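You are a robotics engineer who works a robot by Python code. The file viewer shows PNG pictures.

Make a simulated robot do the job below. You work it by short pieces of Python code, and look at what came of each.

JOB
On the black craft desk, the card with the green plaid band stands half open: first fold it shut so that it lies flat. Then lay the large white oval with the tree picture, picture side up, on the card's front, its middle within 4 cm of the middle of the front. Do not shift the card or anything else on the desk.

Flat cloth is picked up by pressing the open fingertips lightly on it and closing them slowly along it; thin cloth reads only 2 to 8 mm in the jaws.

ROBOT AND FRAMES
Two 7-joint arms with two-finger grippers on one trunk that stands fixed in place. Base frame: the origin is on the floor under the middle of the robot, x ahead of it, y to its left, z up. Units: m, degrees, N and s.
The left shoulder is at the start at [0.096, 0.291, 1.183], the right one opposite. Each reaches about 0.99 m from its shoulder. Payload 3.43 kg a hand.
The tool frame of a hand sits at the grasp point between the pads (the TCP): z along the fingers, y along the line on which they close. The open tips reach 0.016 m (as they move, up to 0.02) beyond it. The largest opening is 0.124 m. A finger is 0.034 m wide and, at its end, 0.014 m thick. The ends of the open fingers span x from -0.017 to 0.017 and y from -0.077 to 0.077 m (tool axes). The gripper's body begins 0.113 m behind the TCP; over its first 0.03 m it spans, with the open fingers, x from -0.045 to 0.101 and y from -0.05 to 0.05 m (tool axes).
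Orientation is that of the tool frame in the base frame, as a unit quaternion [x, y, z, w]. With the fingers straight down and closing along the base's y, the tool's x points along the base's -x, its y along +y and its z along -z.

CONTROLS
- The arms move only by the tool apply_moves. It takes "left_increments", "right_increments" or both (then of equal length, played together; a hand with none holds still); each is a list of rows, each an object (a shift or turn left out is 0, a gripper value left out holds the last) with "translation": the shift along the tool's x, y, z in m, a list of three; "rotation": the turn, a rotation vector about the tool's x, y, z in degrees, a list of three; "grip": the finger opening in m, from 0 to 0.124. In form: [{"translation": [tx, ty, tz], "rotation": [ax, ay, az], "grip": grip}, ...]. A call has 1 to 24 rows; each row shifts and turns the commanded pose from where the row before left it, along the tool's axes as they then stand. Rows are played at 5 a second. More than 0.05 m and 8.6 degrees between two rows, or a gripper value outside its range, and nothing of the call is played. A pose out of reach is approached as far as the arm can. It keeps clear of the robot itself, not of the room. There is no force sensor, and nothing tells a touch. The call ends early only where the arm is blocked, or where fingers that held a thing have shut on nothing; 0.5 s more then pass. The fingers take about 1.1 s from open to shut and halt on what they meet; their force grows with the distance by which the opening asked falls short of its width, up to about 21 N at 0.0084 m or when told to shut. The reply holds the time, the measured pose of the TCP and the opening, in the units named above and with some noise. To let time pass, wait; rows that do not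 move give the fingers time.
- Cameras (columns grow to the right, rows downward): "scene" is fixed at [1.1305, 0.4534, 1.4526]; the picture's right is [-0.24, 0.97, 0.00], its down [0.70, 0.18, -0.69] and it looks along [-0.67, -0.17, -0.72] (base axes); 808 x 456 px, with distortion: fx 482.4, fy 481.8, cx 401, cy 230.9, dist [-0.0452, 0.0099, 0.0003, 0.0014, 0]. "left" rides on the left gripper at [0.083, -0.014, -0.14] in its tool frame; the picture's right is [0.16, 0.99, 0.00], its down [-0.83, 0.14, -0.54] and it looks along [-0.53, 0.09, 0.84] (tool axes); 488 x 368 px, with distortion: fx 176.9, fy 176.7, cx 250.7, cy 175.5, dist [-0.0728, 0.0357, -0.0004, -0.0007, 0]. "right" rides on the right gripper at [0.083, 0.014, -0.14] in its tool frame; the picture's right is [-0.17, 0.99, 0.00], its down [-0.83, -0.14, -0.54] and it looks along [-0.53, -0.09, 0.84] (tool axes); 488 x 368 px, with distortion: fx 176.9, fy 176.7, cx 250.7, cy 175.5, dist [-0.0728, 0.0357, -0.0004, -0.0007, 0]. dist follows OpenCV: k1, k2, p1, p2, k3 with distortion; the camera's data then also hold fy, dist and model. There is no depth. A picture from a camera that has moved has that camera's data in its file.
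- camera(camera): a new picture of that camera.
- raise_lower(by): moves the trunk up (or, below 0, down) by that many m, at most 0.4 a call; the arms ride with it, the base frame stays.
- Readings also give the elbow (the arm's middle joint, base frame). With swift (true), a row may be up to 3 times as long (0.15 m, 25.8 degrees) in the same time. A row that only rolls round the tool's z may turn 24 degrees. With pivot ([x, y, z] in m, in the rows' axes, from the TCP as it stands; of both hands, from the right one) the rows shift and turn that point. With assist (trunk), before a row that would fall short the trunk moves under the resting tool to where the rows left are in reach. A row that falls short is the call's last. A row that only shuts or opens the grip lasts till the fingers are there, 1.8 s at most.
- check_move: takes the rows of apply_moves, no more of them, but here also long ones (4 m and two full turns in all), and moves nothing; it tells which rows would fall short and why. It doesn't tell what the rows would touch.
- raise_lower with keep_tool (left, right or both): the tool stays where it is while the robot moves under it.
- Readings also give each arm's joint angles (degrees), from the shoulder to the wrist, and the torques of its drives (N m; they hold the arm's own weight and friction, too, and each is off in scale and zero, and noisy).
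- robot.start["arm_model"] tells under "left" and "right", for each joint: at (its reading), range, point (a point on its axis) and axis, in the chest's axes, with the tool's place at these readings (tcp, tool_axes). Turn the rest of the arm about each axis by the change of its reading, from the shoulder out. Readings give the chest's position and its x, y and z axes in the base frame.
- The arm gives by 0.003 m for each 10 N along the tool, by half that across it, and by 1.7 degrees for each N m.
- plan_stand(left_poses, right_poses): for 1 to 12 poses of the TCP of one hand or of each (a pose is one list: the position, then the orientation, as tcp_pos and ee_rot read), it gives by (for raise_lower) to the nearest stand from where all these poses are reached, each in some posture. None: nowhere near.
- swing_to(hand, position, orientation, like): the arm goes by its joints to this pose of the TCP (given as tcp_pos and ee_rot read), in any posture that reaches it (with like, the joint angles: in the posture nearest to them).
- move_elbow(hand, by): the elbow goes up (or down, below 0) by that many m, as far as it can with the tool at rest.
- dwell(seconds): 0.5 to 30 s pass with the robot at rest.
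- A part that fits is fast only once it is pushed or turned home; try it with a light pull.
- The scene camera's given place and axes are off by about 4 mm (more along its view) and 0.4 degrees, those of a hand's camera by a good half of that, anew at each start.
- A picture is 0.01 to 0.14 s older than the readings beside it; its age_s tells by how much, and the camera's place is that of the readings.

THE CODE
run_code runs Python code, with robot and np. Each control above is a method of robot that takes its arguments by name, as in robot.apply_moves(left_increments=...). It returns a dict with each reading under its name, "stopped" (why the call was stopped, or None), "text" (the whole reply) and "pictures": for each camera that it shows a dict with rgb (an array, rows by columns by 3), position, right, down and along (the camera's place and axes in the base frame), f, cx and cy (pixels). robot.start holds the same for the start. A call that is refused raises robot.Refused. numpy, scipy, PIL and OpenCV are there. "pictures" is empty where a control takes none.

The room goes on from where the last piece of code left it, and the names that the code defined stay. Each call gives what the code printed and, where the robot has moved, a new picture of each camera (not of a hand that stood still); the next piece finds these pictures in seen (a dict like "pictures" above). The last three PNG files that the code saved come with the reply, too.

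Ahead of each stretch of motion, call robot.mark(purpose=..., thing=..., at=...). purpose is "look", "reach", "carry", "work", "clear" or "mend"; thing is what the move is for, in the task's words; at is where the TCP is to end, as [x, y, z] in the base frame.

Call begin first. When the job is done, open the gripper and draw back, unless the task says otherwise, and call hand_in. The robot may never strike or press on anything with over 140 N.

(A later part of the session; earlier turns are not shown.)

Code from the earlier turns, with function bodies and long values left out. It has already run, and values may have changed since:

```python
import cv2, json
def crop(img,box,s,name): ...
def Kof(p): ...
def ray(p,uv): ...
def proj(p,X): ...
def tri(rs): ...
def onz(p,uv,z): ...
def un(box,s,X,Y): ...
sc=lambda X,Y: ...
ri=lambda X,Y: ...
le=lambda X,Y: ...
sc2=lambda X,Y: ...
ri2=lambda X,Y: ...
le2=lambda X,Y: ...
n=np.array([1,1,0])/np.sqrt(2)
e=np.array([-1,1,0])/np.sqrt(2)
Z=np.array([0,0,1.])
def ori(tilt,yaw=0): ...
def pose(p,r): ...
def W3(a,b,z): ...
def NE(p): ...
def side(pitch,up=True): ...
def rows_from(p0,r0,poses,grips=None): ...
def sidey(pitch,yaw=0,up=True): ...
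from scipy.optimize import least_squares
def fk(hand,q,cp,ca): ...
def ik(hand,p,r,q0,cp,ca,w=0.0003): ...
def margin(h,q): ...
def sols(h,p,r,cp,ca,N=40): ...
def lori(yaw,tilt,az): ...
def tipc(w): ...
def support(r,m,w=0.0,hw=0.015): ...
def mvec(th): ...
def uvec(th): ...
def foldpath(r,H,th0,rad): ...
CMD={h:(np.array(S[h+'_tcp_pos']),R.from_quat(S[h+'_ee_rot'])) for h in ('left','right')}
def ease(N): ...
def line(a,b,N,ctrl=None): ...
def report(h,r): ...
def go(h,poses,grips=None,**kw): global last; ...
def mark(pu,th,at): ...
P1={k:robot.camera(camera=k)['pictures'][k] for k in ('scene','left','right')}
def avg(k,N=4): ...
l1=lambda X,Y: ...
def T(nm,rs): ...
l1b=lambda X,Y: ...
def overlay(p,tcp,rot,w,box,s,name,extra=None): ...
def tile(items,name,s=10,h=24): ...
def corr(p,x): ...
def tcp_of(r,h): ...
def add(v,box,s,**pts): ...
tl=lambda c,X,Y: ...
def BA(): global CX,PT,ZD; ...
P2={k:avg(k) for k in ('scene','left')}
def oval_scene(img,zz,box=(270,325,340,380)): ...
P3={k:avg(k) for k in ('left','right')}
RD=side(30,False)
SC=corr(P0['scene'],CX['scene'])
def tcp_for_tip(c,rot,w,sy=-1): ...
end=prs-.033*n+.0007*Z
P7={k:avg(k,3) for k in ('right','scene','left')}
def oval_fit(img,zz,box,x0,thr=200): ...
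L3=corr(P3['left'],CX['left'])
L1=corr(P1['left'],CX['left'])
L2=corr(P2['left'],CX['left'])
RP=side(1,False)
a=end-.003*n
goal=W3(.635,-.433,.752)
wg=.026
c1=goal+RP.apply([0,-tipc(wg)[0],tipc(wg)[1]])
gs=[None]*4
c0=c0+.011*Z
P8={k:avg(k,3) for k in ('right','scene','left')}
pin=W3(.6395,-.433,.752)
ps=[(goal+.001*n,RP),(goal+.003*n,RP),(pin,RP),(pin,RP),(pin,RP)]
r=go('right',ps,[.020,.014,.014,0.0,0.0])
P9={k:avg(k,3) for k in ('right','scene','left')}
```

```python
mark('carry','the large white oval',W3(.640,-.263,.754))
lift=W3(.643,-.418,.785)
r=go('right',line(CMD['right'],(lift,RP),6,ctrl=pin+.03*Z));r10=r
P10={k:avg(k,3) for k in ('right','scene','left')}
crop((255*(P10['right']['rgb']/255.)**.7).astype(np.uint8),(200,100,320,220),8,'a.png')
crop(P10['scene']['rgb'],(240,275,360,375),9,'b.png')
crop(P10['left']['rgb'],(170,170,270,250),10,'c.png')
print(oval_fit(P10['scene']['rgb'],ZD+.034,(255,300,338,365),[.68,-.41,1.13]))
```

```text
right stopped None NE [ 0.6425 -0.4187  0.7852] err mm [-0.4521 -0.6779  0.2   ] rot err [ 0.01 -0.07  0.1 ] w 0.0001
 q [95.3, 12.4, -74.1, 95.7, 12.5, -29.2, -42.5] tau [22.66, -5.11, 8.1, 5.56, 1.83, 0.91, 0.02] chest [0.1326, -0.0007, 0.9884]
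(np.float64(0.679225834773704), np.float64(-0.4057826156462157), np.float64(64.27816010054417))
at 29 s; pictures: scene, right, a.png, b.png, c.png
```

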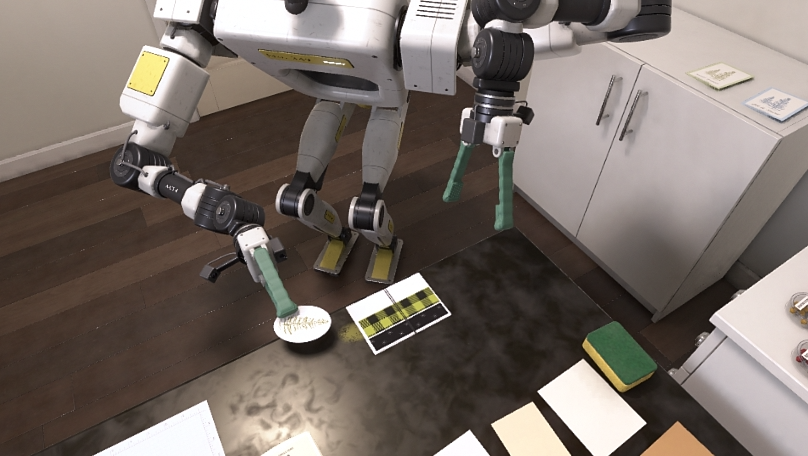

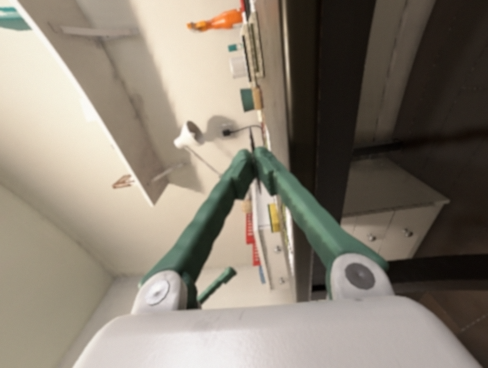

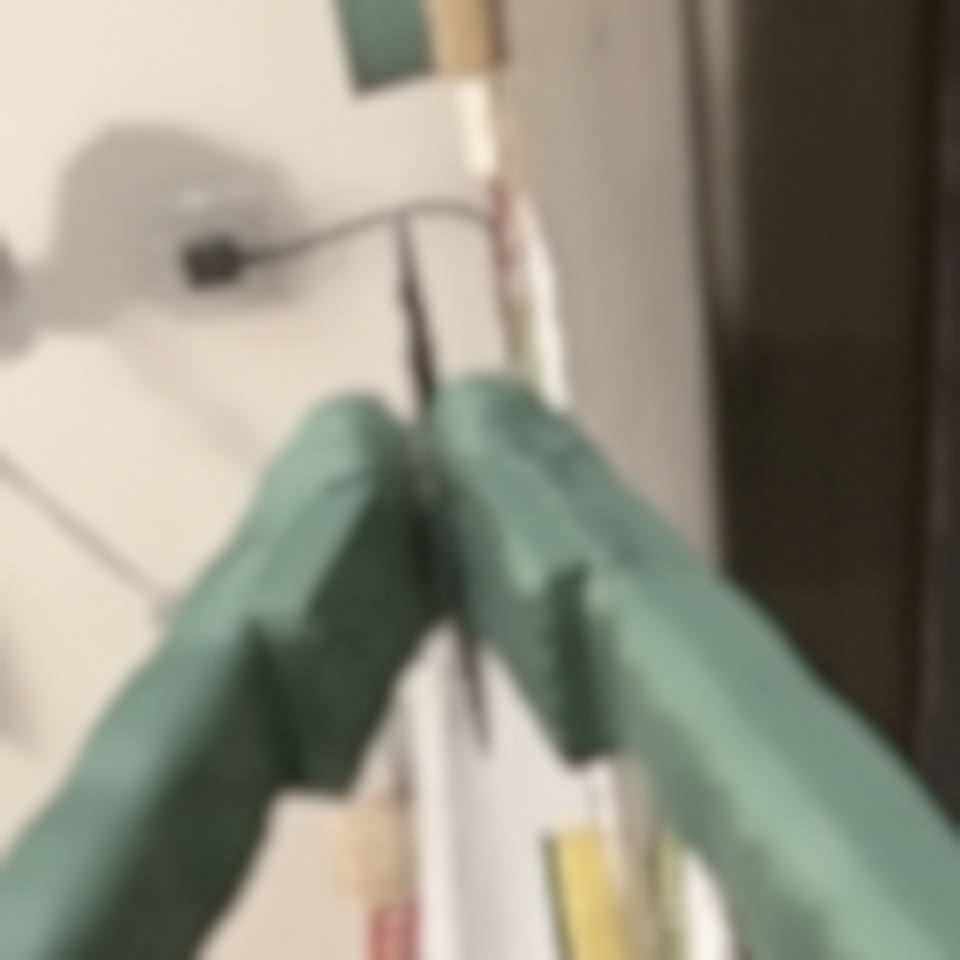

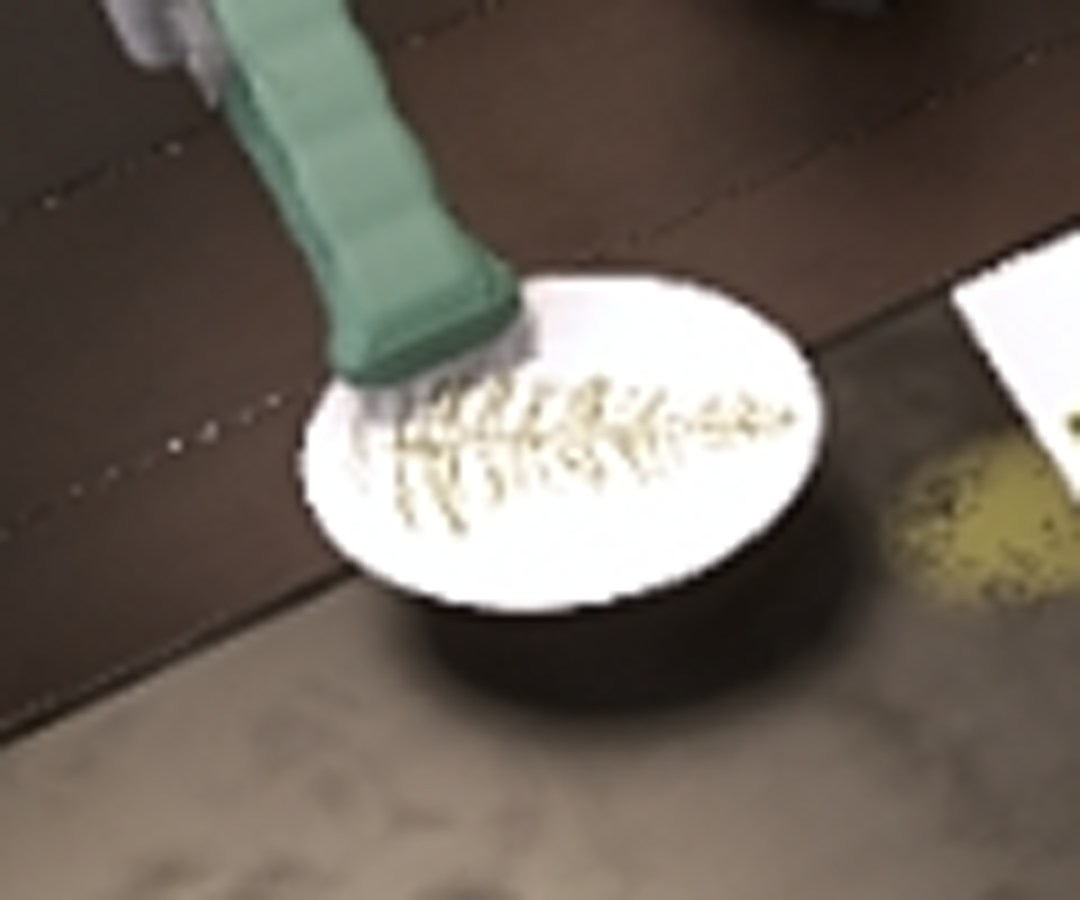

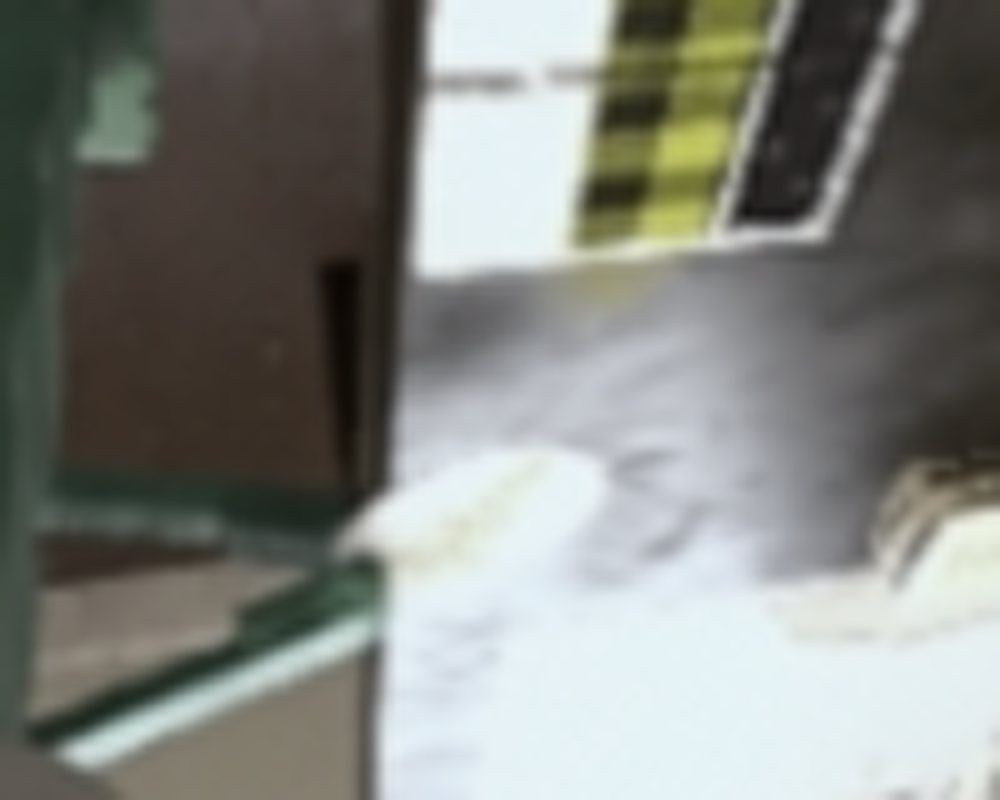

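```python
abv=W3(.6395,-.267,.757)
P_=[CMD['right'][0],W3(.643,-.34,.79),W3(.638,-.267,.80),abv]
ps=[((1-s)**3*P_[0]+3*s*(1-s)**2*P_[1]+3*s*s*(1-s)*P_[2]+s**3*P_[3],RP) for s in ease(14)]
R20=side(20,False)
fut=[(W3(.6395,-.267,.754),RP),(W3(.615,-.267,.754),RP),(tcp_for_tip(W3(.628,-.262,.756),R20,.05),R20),(tcp_for_tip(W3(.661,-.262,.758),R20,.05),R20)]
ck=robot.check_move(right_increments=rows_from(*CMD['right'],ps+fut))['text'];print(ck)
if 'every row' in ck:
    r=go('right',ps);r11=r
    P11={k:avg(k,3) for k in ('right','scene','left')}
    crop((255*(P11['right']['rgb']/255.)**.7).astype(np.uint8),(195,70,325,220),7,'a.png')
    crop(P11['scene']['rgb'],(335,245,465,365),8,'b.png')
    crop(P11['left']['rgb'],(170,135,280,215),10,'c.png')
```

```text
every row is in reach
right stopped None NE [ 0.6406 -0.2673  0.7579] err mm [ 1.1387 -0.2864  0.9   ] rot err [ 0.01 -0.07 -0.05] w 0.0001
 q [89.3, -1.4, -85.2, 95.0, 31.9, -36.5, -58.2] tau [18.47, -10.01, 6.65, 6.16, 1.11, 1.29, 0.19] chest [0.1327, -0.0007, 0.988]
at 32 s; pictures: scene, right, a.png, b.png, c.png
```

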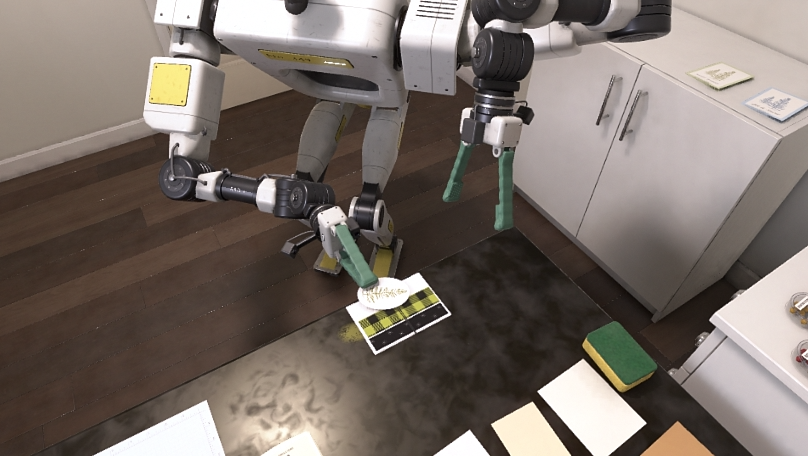

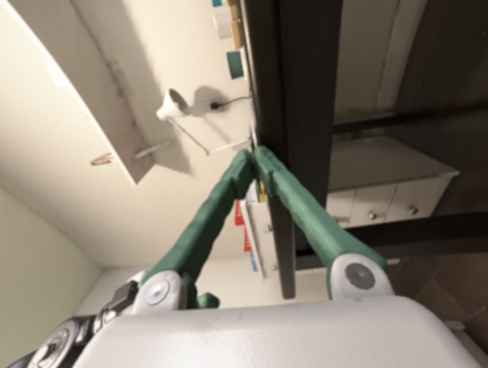

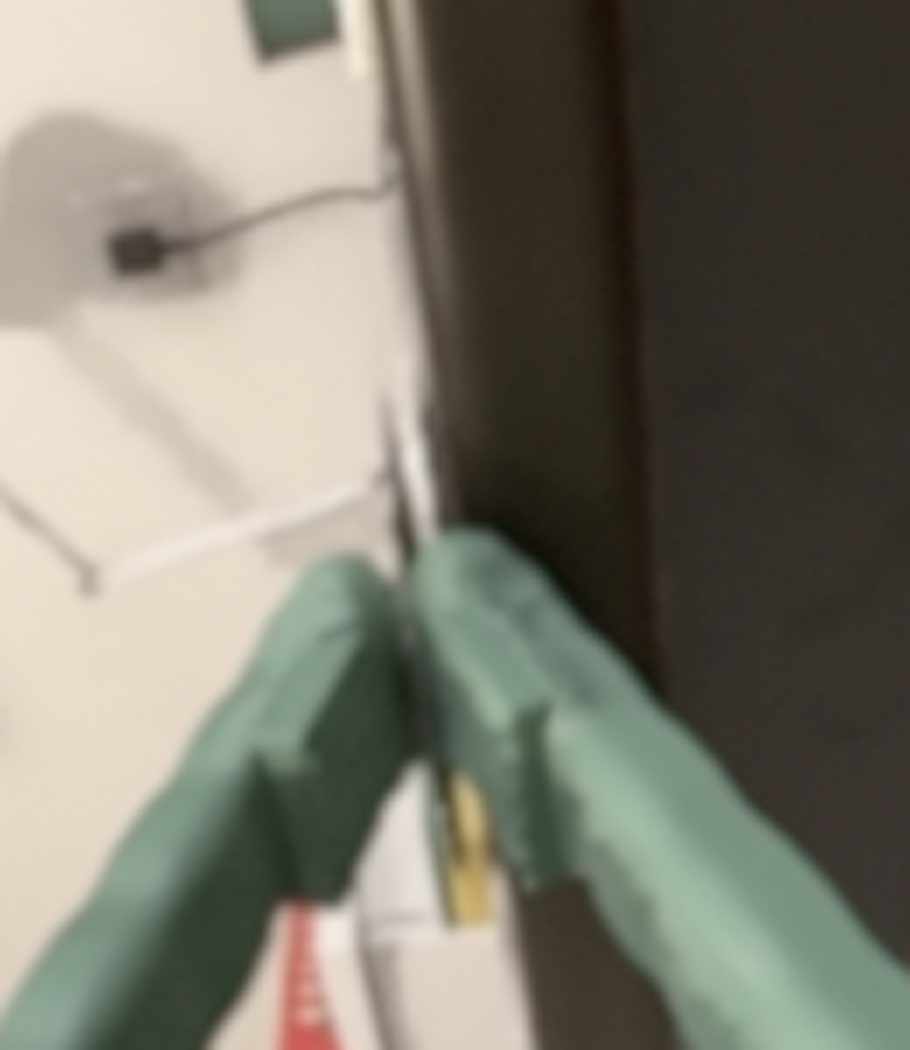

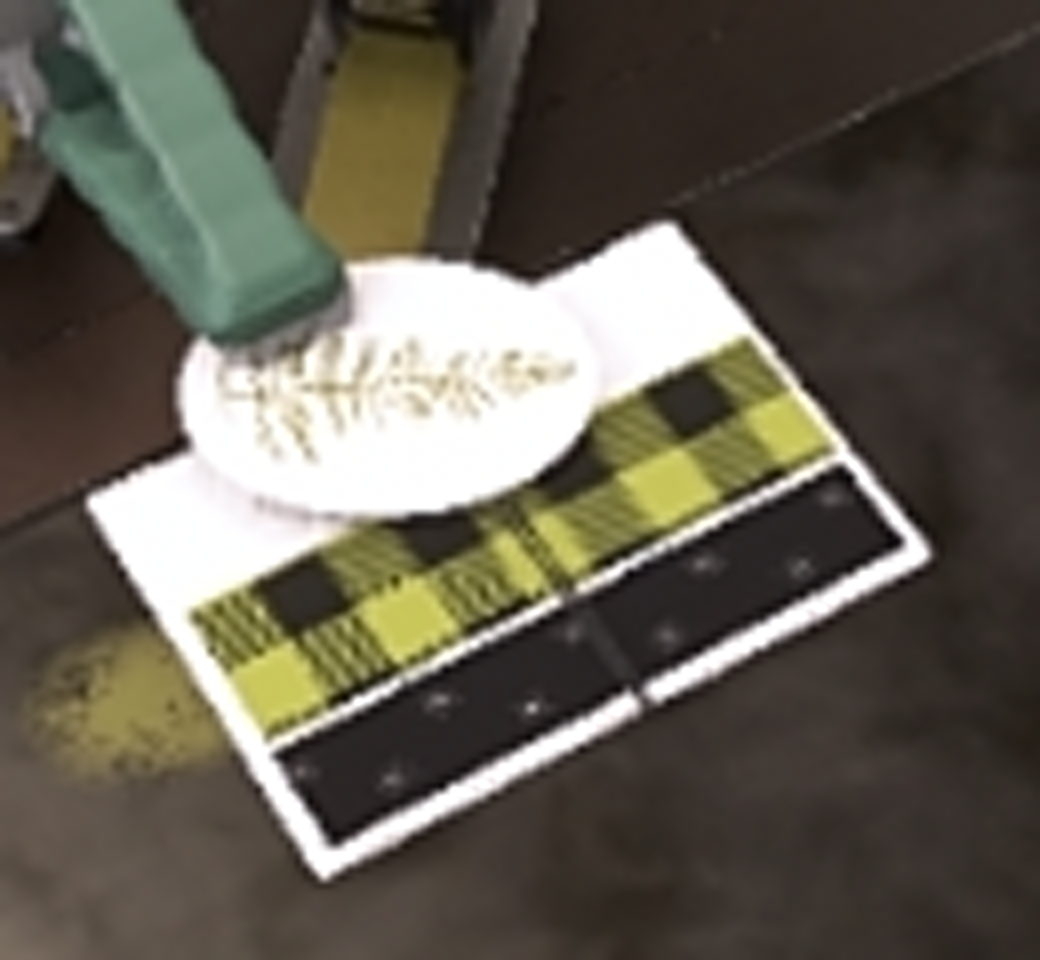

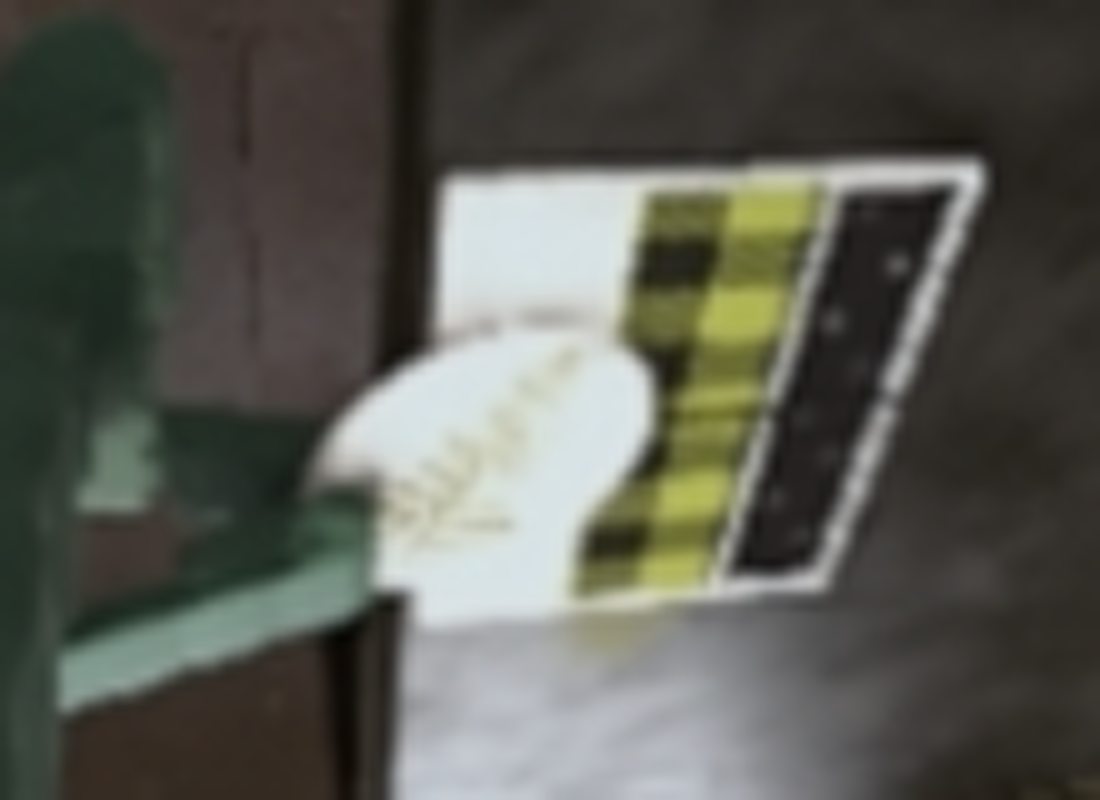

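```python
lay=W3(.6395,-.267,.7533)
ps=line(CMD['right'],(lay,RP),3)+[(lay,RP),(lay,RP)]
r=go('right',ps,[None,None,None,None,.014]);r12=r
def look(tag=None):
    P={k:avg(k,3) for k in ('right','scene','left')}
    crop((255*(P['right']['rgb']/255.)**.7).astype(np.uint8),(175,70,325,220),7,'a.png')
    crop(P['scene']['rgb'],(335,245,465,365),8,'b.png')
    crop(P['left']['rgb'],(170,135,280,215),10,'c.png')
    return P
P12=look()
```

```text
right stopped None NE [ 0.6401 -0.268   0.7535] err mm [ 0.5731 -0.9935  0.2   ] rot err [ 0.01 -0.07  0.1 ] w 0.0138
 q [89.0, -1.4, -85.4, 94.6, 32.1, -36.0, -58.3] tau [18.5, -10.21, 6.62, 6.43, 1.11, 1.14, 0.1] chest [0.1326, -0.0007, 0.988]
at 33 s; pictures: scene, right, a.png, b.png, c.png
```

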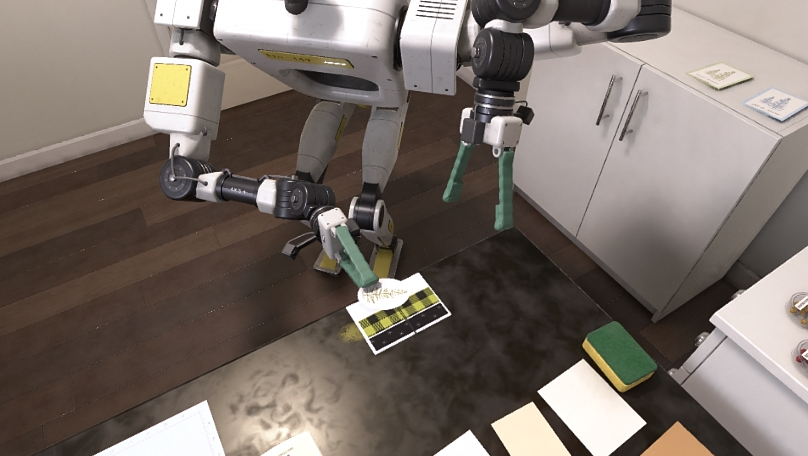

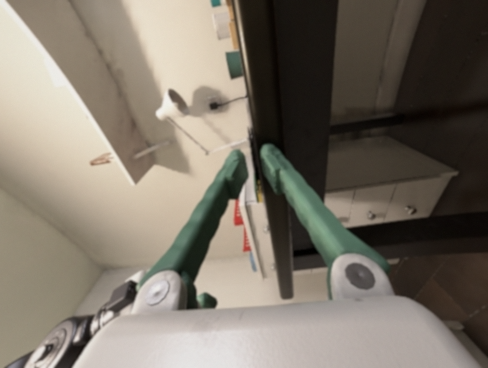

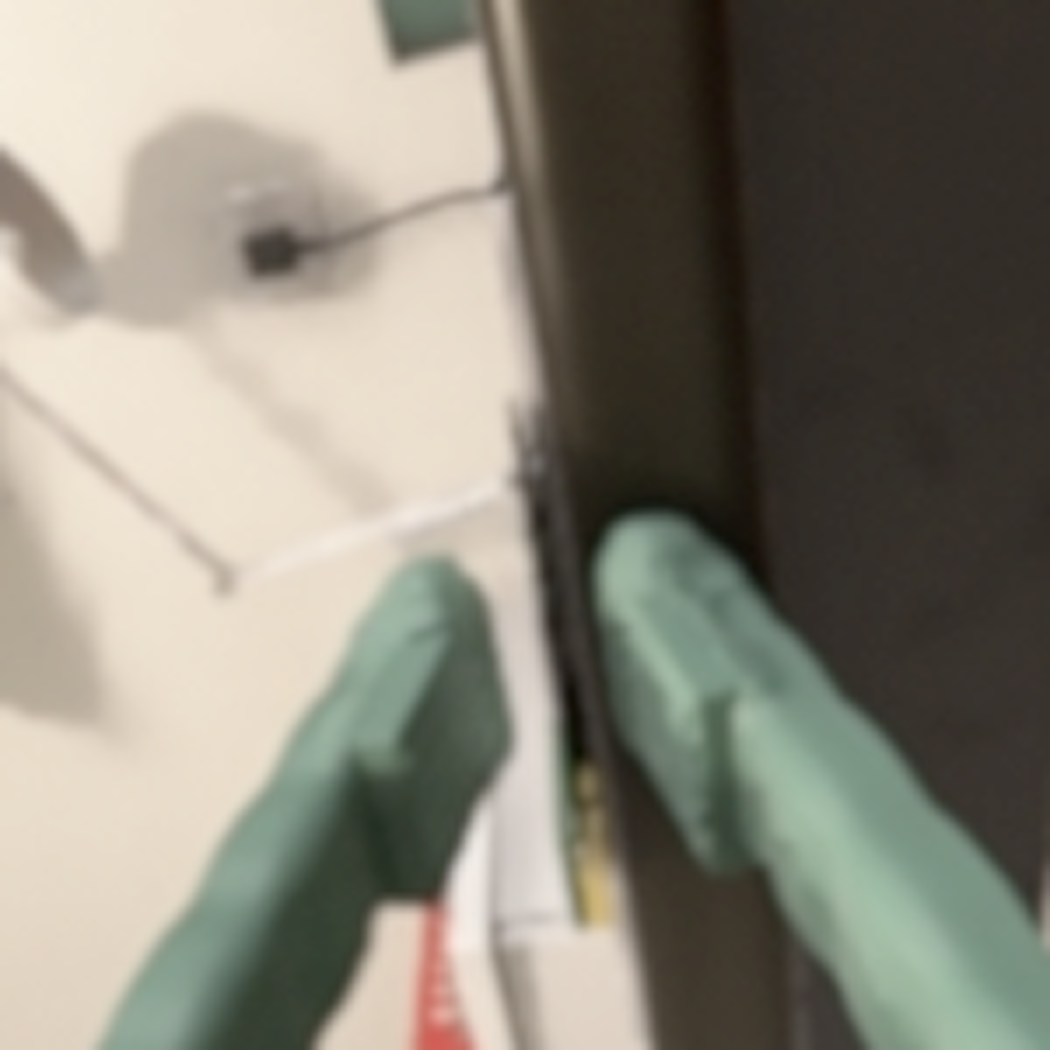

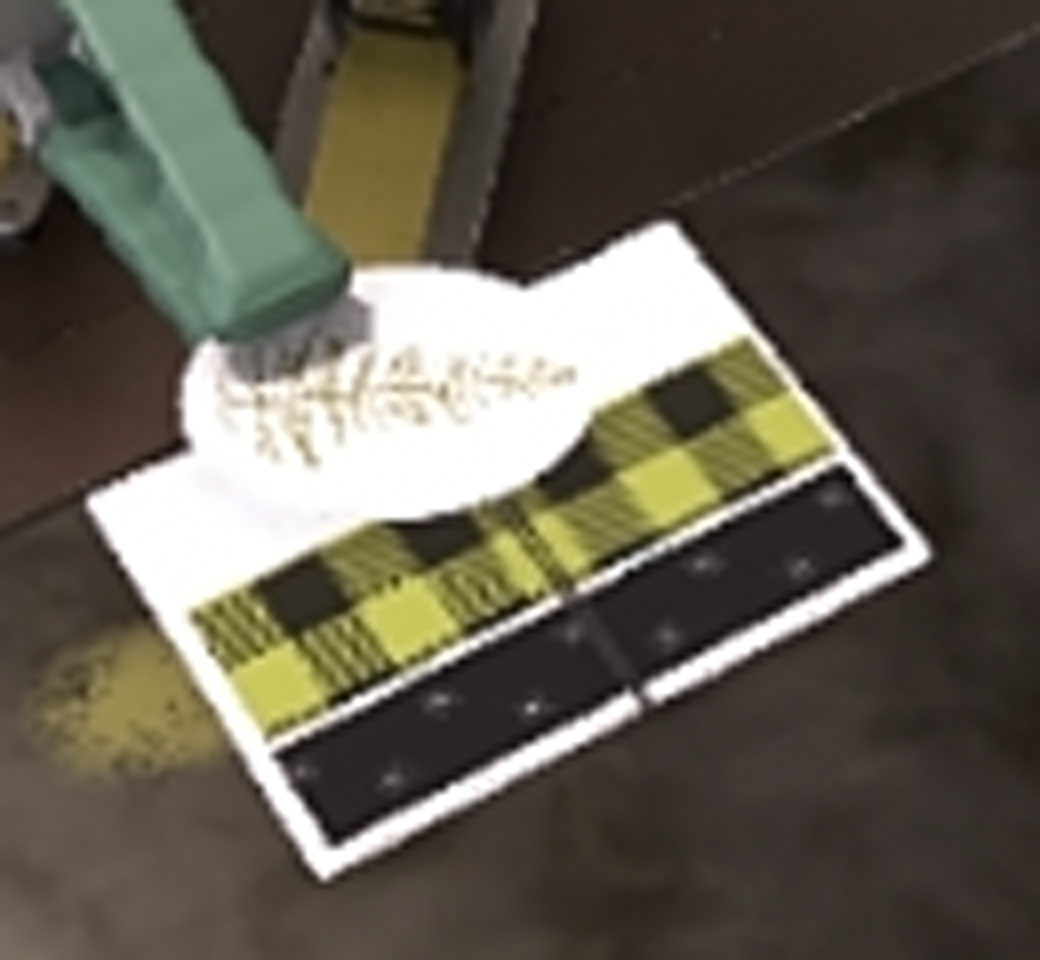

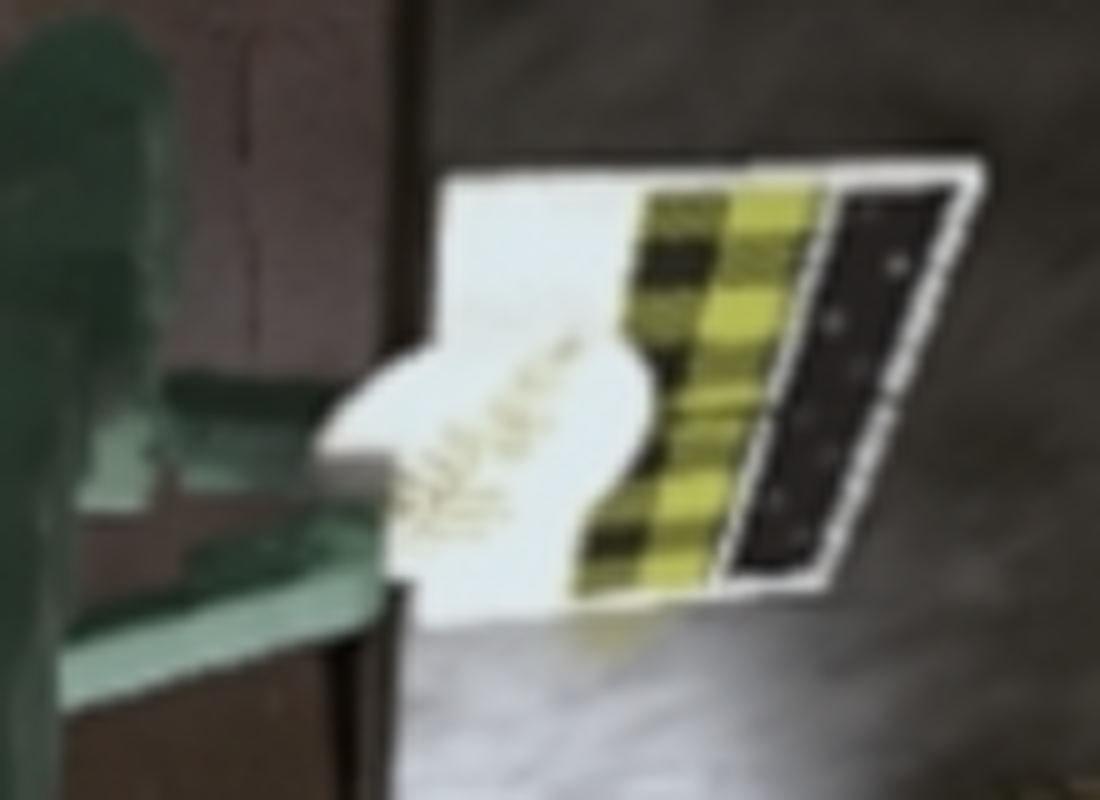

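```python
beh=tcp_for_tip(W3(.6275,-.262,.7565),R20,.05)
mark('reach',"the oval's rim",beh)
ps=[(lay-.004*n,RP),(lay-.012*n,RP),(lay-.020*n+.0005*e,side(2,False))];gs=[None,.05,.05]
c0=ps[-1][0]+ps[-1][1].apply([0,-tipc(.05)[0],tipc(.05)[1]]);print(NE(c0))
for cn,ce,cz,pt in [(.6275,-.266,.781,5),(.626,-.265,.773,10),(.626,-.2635,.765,15),(.6265,-.2625,.759,18.5),(.6275,-.262,.7565,20)]:
    ps.append((tcp_for_tip(W3(cn,ce,cz),side(pt,False),.05),side(pt,False)));gs.append(.05)
r=go('right',ps,gs);r13=r
def tipnow(r):
    p,q=tcp_of(r,'right');y,zc=tipc(r['right_width']);return NE(p+q.apply([0,-y,zc])),NE(p+q.apply([0,y,zc]))
print(tipnow(r))
P13=look()
```

```text
[ 0.6335 -0.2665  0.7848]
right stopped None NE [ 0.6042 -0.2627  0.7301] err mm [-0.2467 -0.6902 -0.7287] rot err [-0.11 -0.17 -0.25] w 0.05
 q [87.5, -0.4, -75.4, 104.5, 8.6, -59.9, -50.1] tau [17.7, -9.98, 5.89, 6.36, 1.0, 1.0, 0.1] chest [0.1324, -0.0007, 0.9885]
(array([ 0.6272, -0.2627,  0.7558]), array([ 0.6054, -0.2628,  0.6956]))
at 35 s; pictures: scene, right, a.png, b.png, c.png
```

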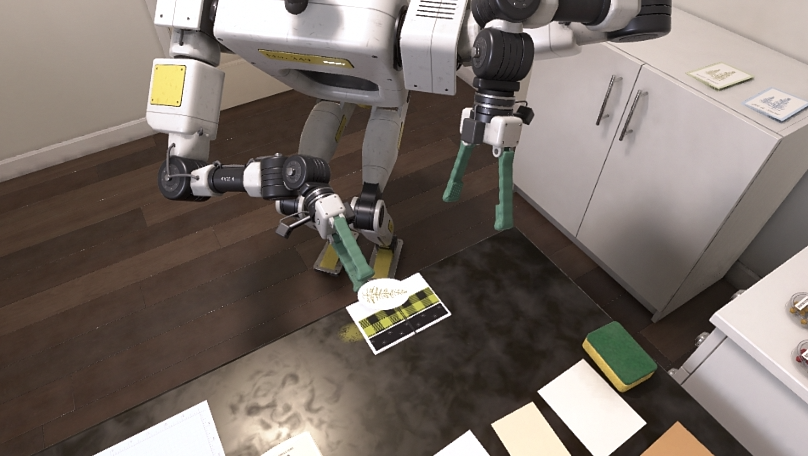

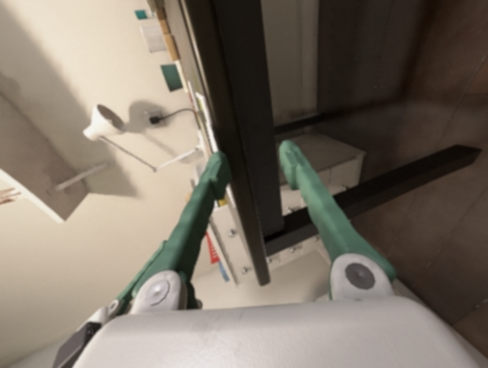

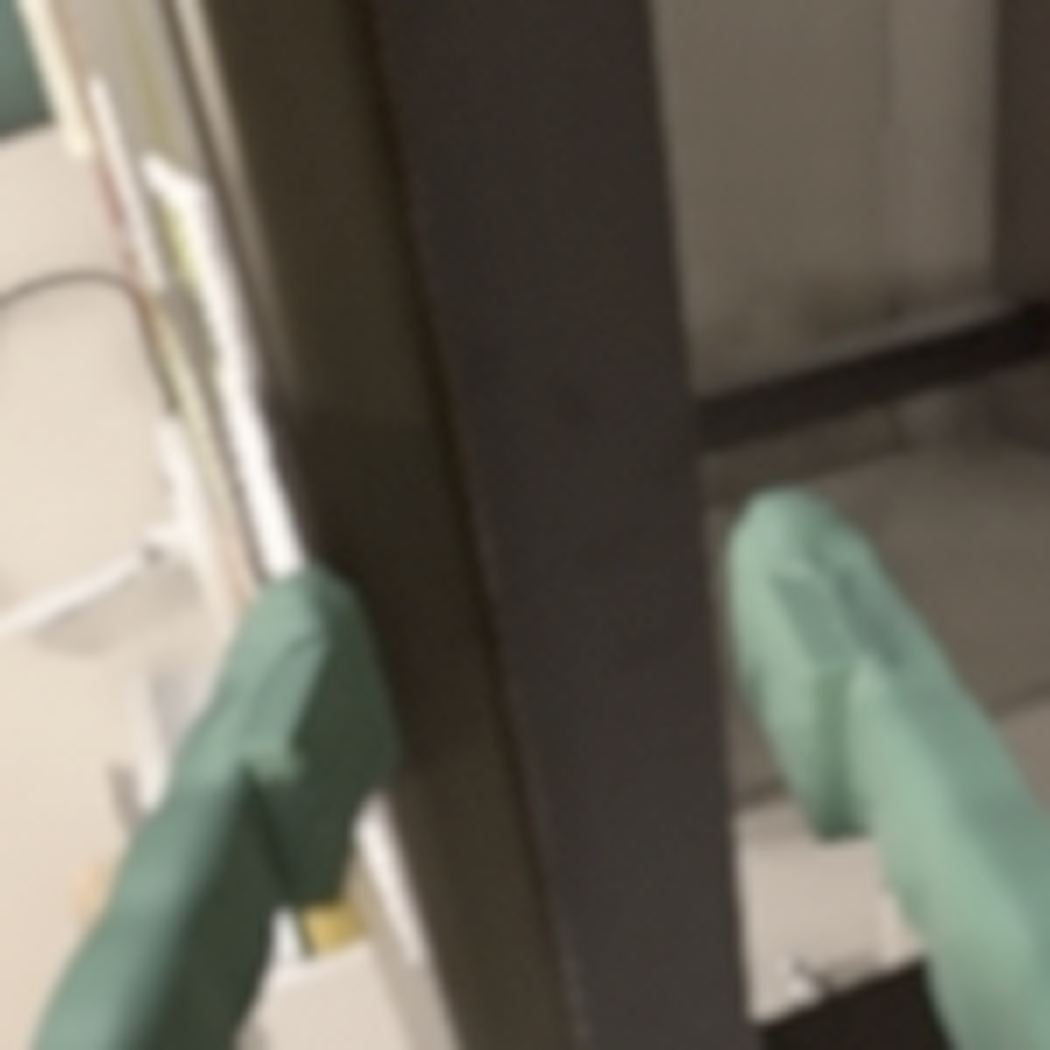

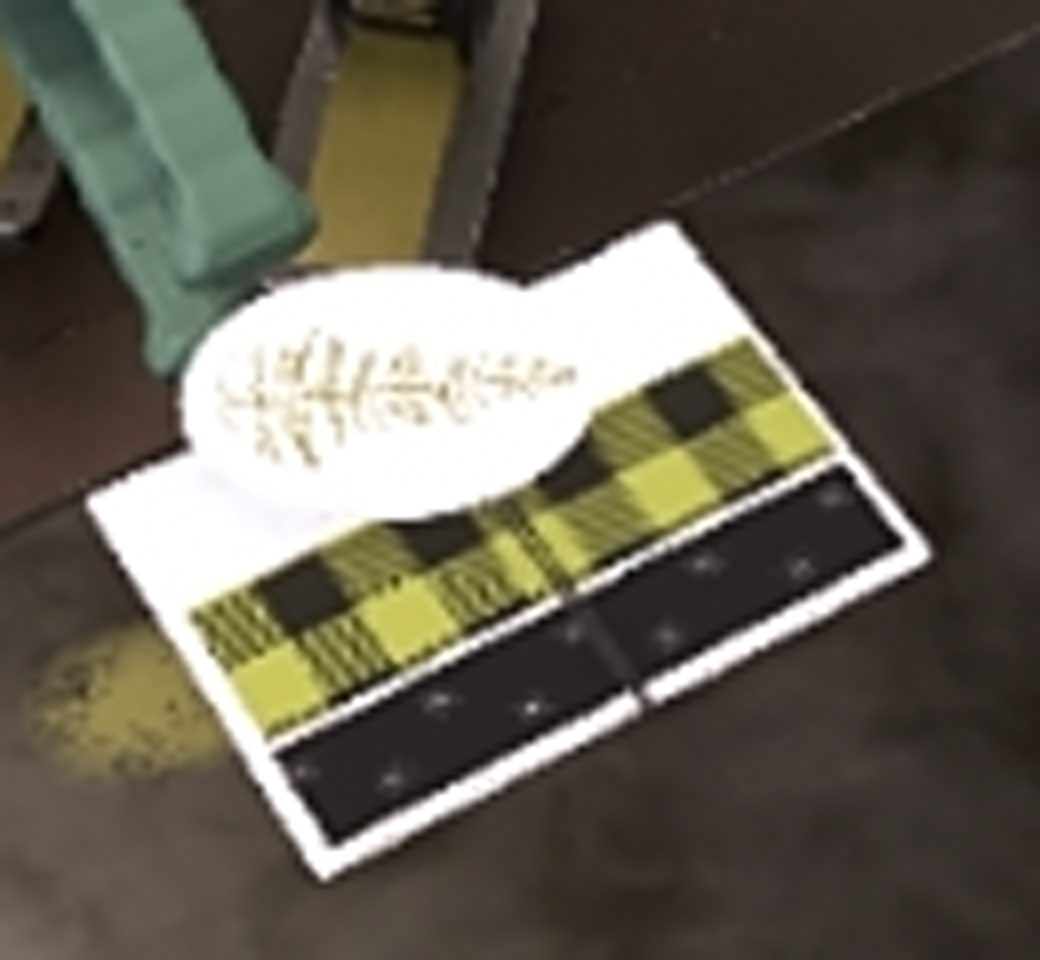

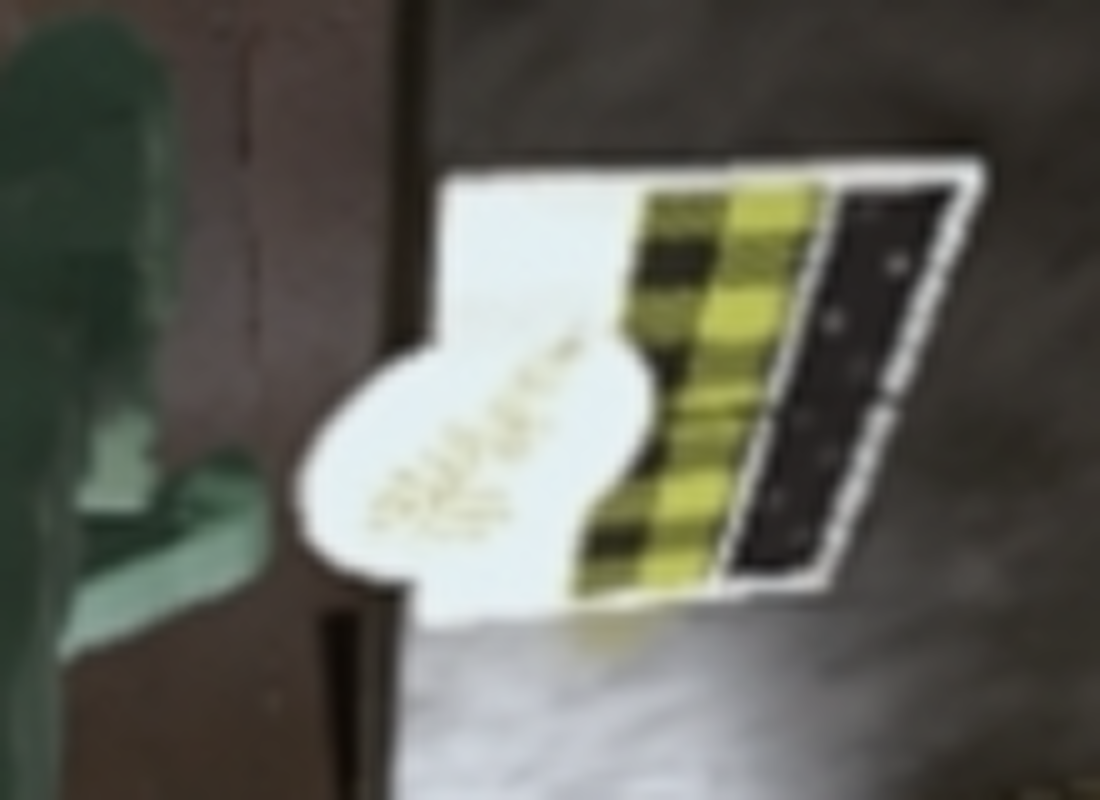

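```python
path=[(.630,.7565),(.634,.7565),(.638,.7565),(.642,.7567),(.646,.7572),(.650,.758),(.6535,.7586),(.6565,.7587),(.658,.7587)]
ps=[(tcp_for_tip(W3(a_,-.262,z_),R20,.05),R20) for a_,z_ in path]
mark('work',"nudge the oval toward the middle of the card's front",ps[-1][0])
r=go('right',ps);r14=r
print(tipnow(r))
P14=look()
```

```text
right stopped None NE [ 0.6355 -0.2628  0.7328] err mm [ 0.5781 -0.7609 -0.2287] rot err [-0.11 -0.17 -0.25] w 0.05
 q [88.1, -4.0, -72.7, 98.3, 5.0, -57.3, -49.1] tau [18.35, -10.62, 6.17, 5.68, 1.06, 0.99, 0.1] chest [0.1326, -0.0007, 0.9884]
(array([ 0.6586, -0.2628,  0.7585]), array([ 0.6367, -0.2629,  0.6983]))
at 37 s; pictures: scene, right, a.png, b.png, c.png
```

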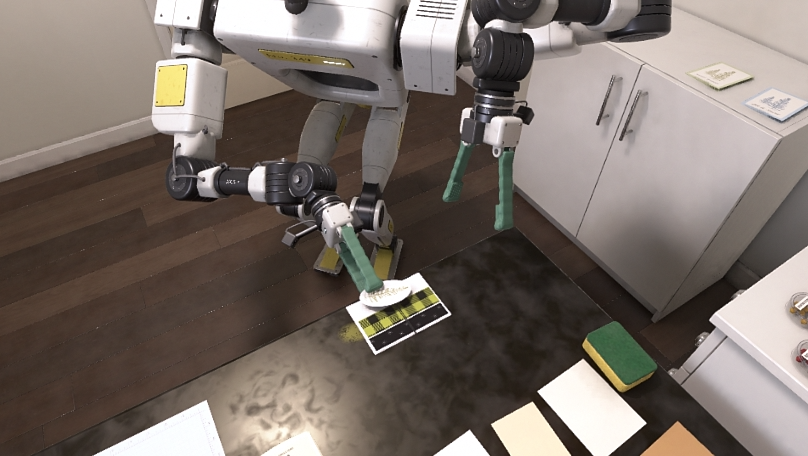

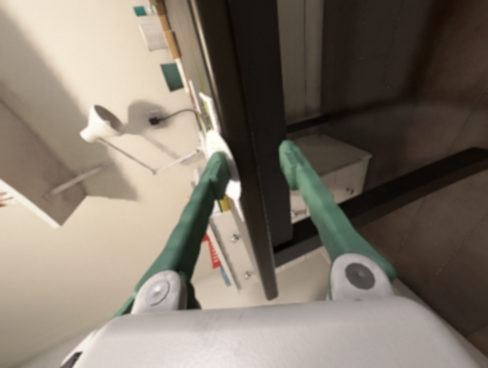

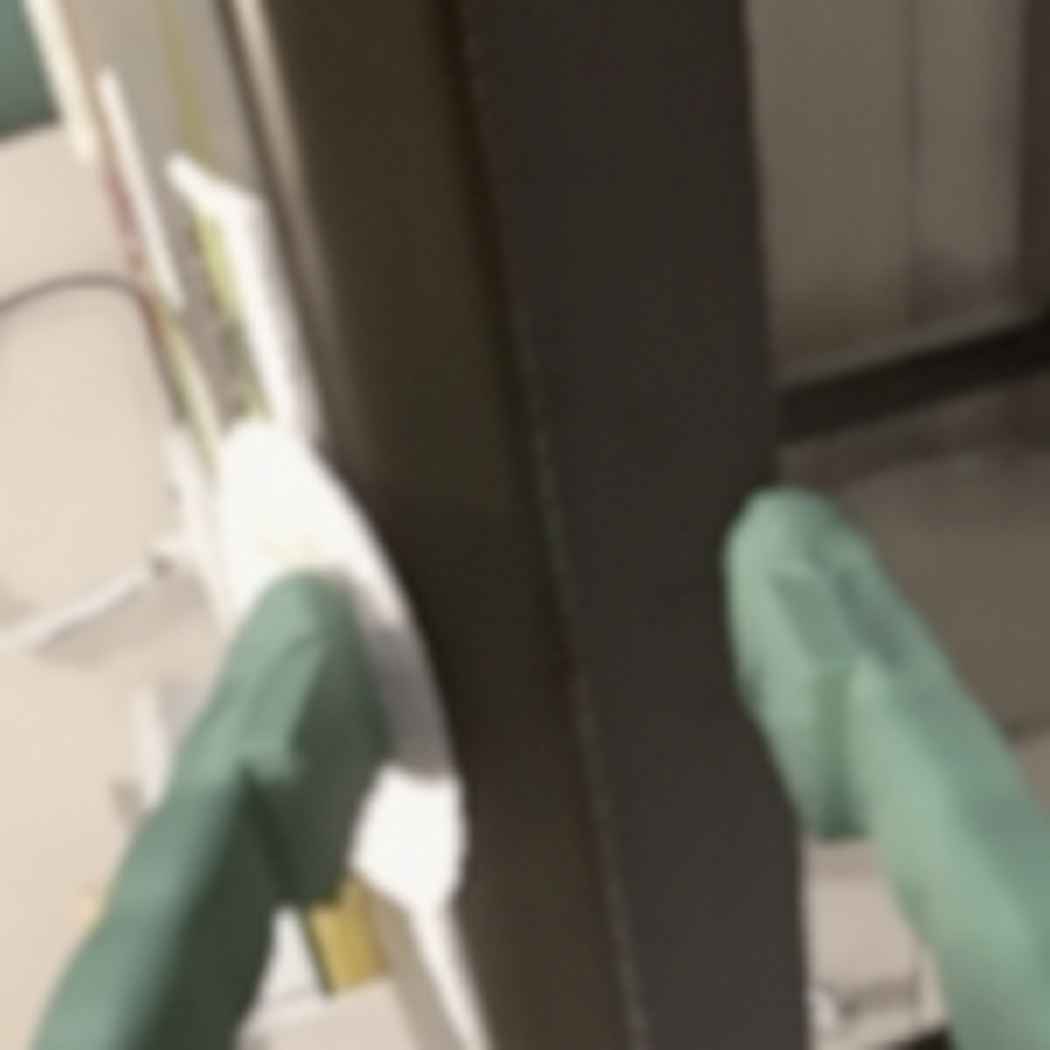

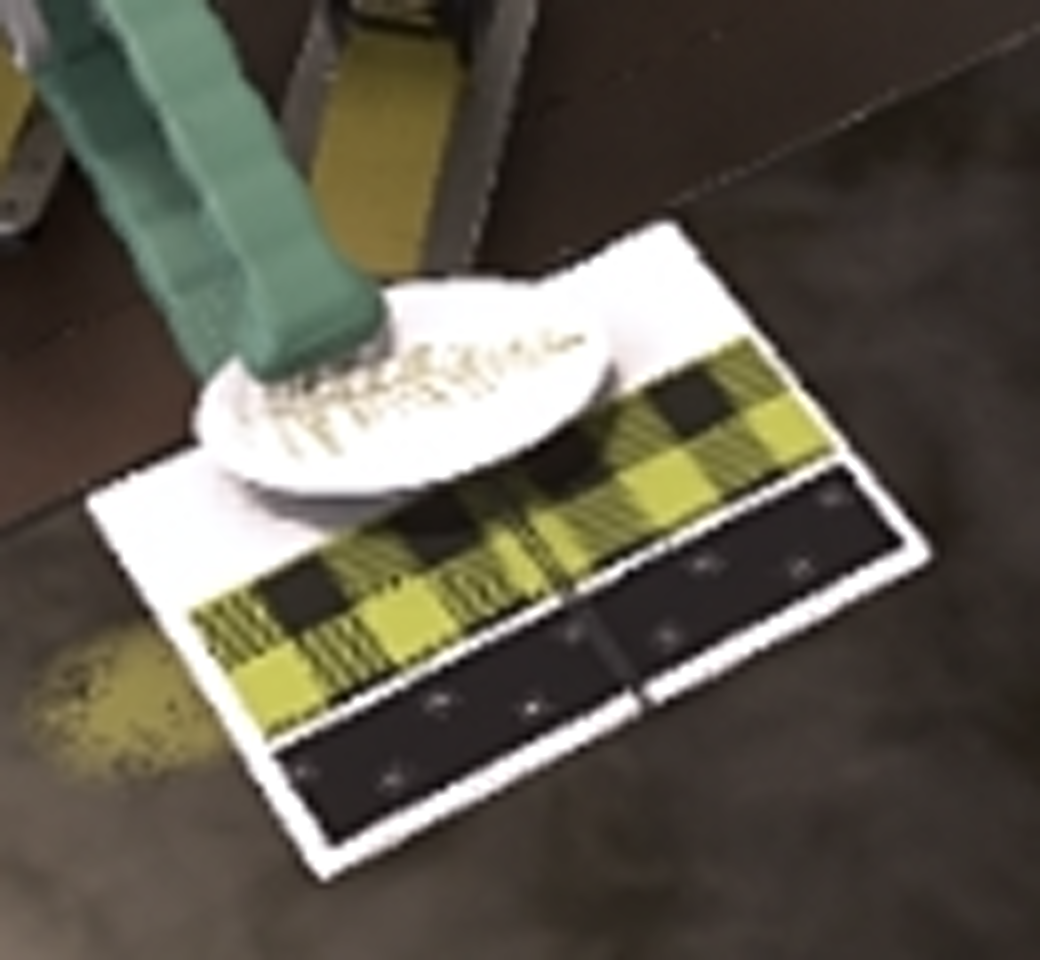

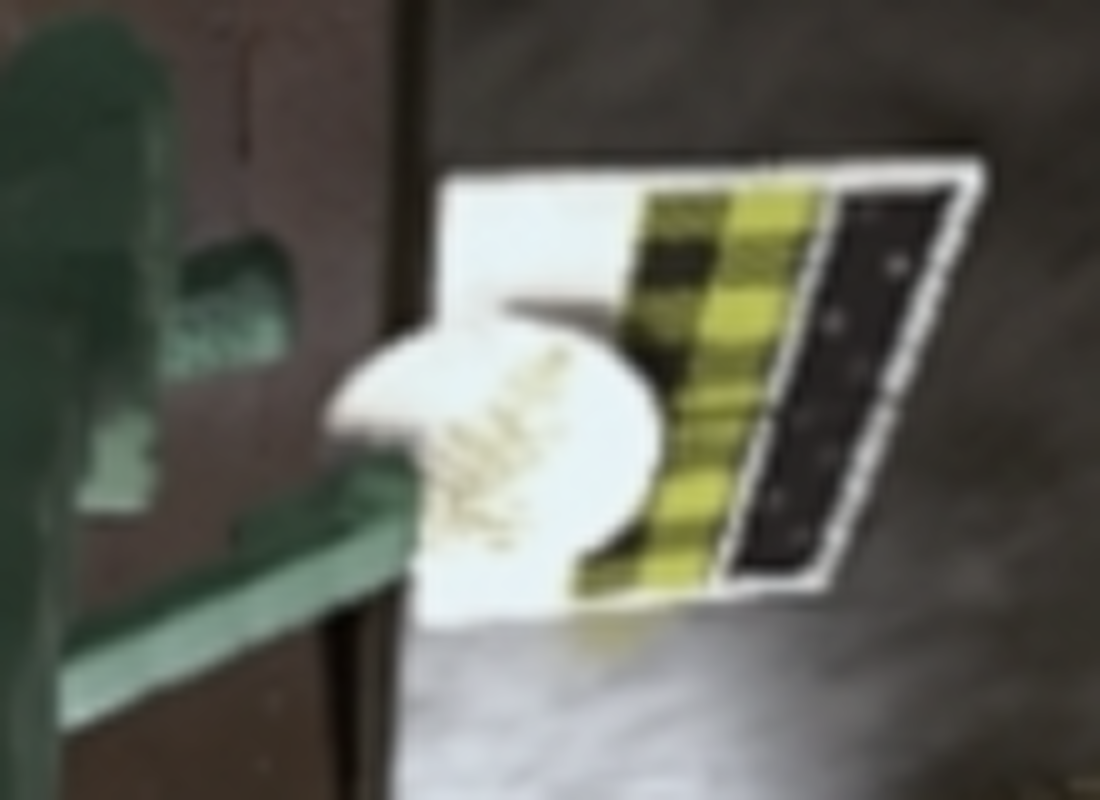

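```python
def ell3(x,N=200):
    c=W3(*x[:3]);t=np.linspace(0,2*np.pi,N,endpoint=False)
    u=np.cos(x[4])*n+np.sin(x[4])*Z
    a=np.cos(x[3])*u+np.sin(x[3])*e;b=-np.sin(x[3])*u+np.cos(x[3])*e
    return c+np.outer(.046*np.cos(t),a)+np.outer(.034*np.sin(t),b)
def fit3(obs,x0,fix=None):
    def f(x):
        E=ell3(x,1500);res=[]
        for cam,uv in obs:
            pr=proj(cam,E)
            for q in uv:
                i=np.linalg.norm(pr-q,axis=1).argmin();tg=pr[(i+1)%len(pr)]-pr[i-1];tg/=np.linalg.norm(tg)
                d=q-pr[i];res.append(d[0]*tg[1]-d[1]*tg[0])
        if fix: res+=[(x[i]-v)*1e4 for i,v in fix.items()]
        return np.array(res)
    s=least_squares(f,x0,x_scale=[.001]*3+[.02]*2,diff_step=1e-4)
    print('centre',s.x[:3],'turn',np.degrees(s.x[3]),'tilt',np.degrees(s.x[4]),'rms',np.sqrt(np.mean(s.fun**2)));return s.x
us=lambda L:[np.array(un((335,245),8,*q)) for q in L]
ul=lambda L:[np.array(un((170,135),10,*q)) for q in L]
x14=fit3([(SC,us([(193,420),(212,378),(410,283),(470,279),(530,286),(610,360),(570,415),(500,455),(420,484),(340,495),(260,487)])),(L3,ul([(326,420),(360,368),(420,328),(510,317),(600,340),(650,390),(664,440),(650,505),(600,548)]))],[.68,-.25,.76,1.2,.35])
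x13=fit3([(SC,us([(180,400),(205,340),(270,293),(350,268),(430,265),(510,283),(585,425),(530,478),(470,507),(410,520)])),(L3,ul([(297,490),(330,415),(410,355),(330,562),(390,582),(640,360),(656,410),(635,470),(600,510)]))],[.676,-.25,.753,1.2,0])
crop(P14['right']['rgb'],(195,125,255,205),14,'a.png')
crop(P14['left']['rgb'],(185,160,245,205),16,'b.png')
```

```text
centre [ 0.6789 -0.2517  0.7585] turn 71.35528128153999 tilt 16.184549068756684 rms 0.718508806944723
centre [ 0.677  -0.2546  0.7569] turn 61.470145645665276 tilt 1.238364509508133 rms 0.45804602775357295
at 37 s; pictures: a.png, b.png
```

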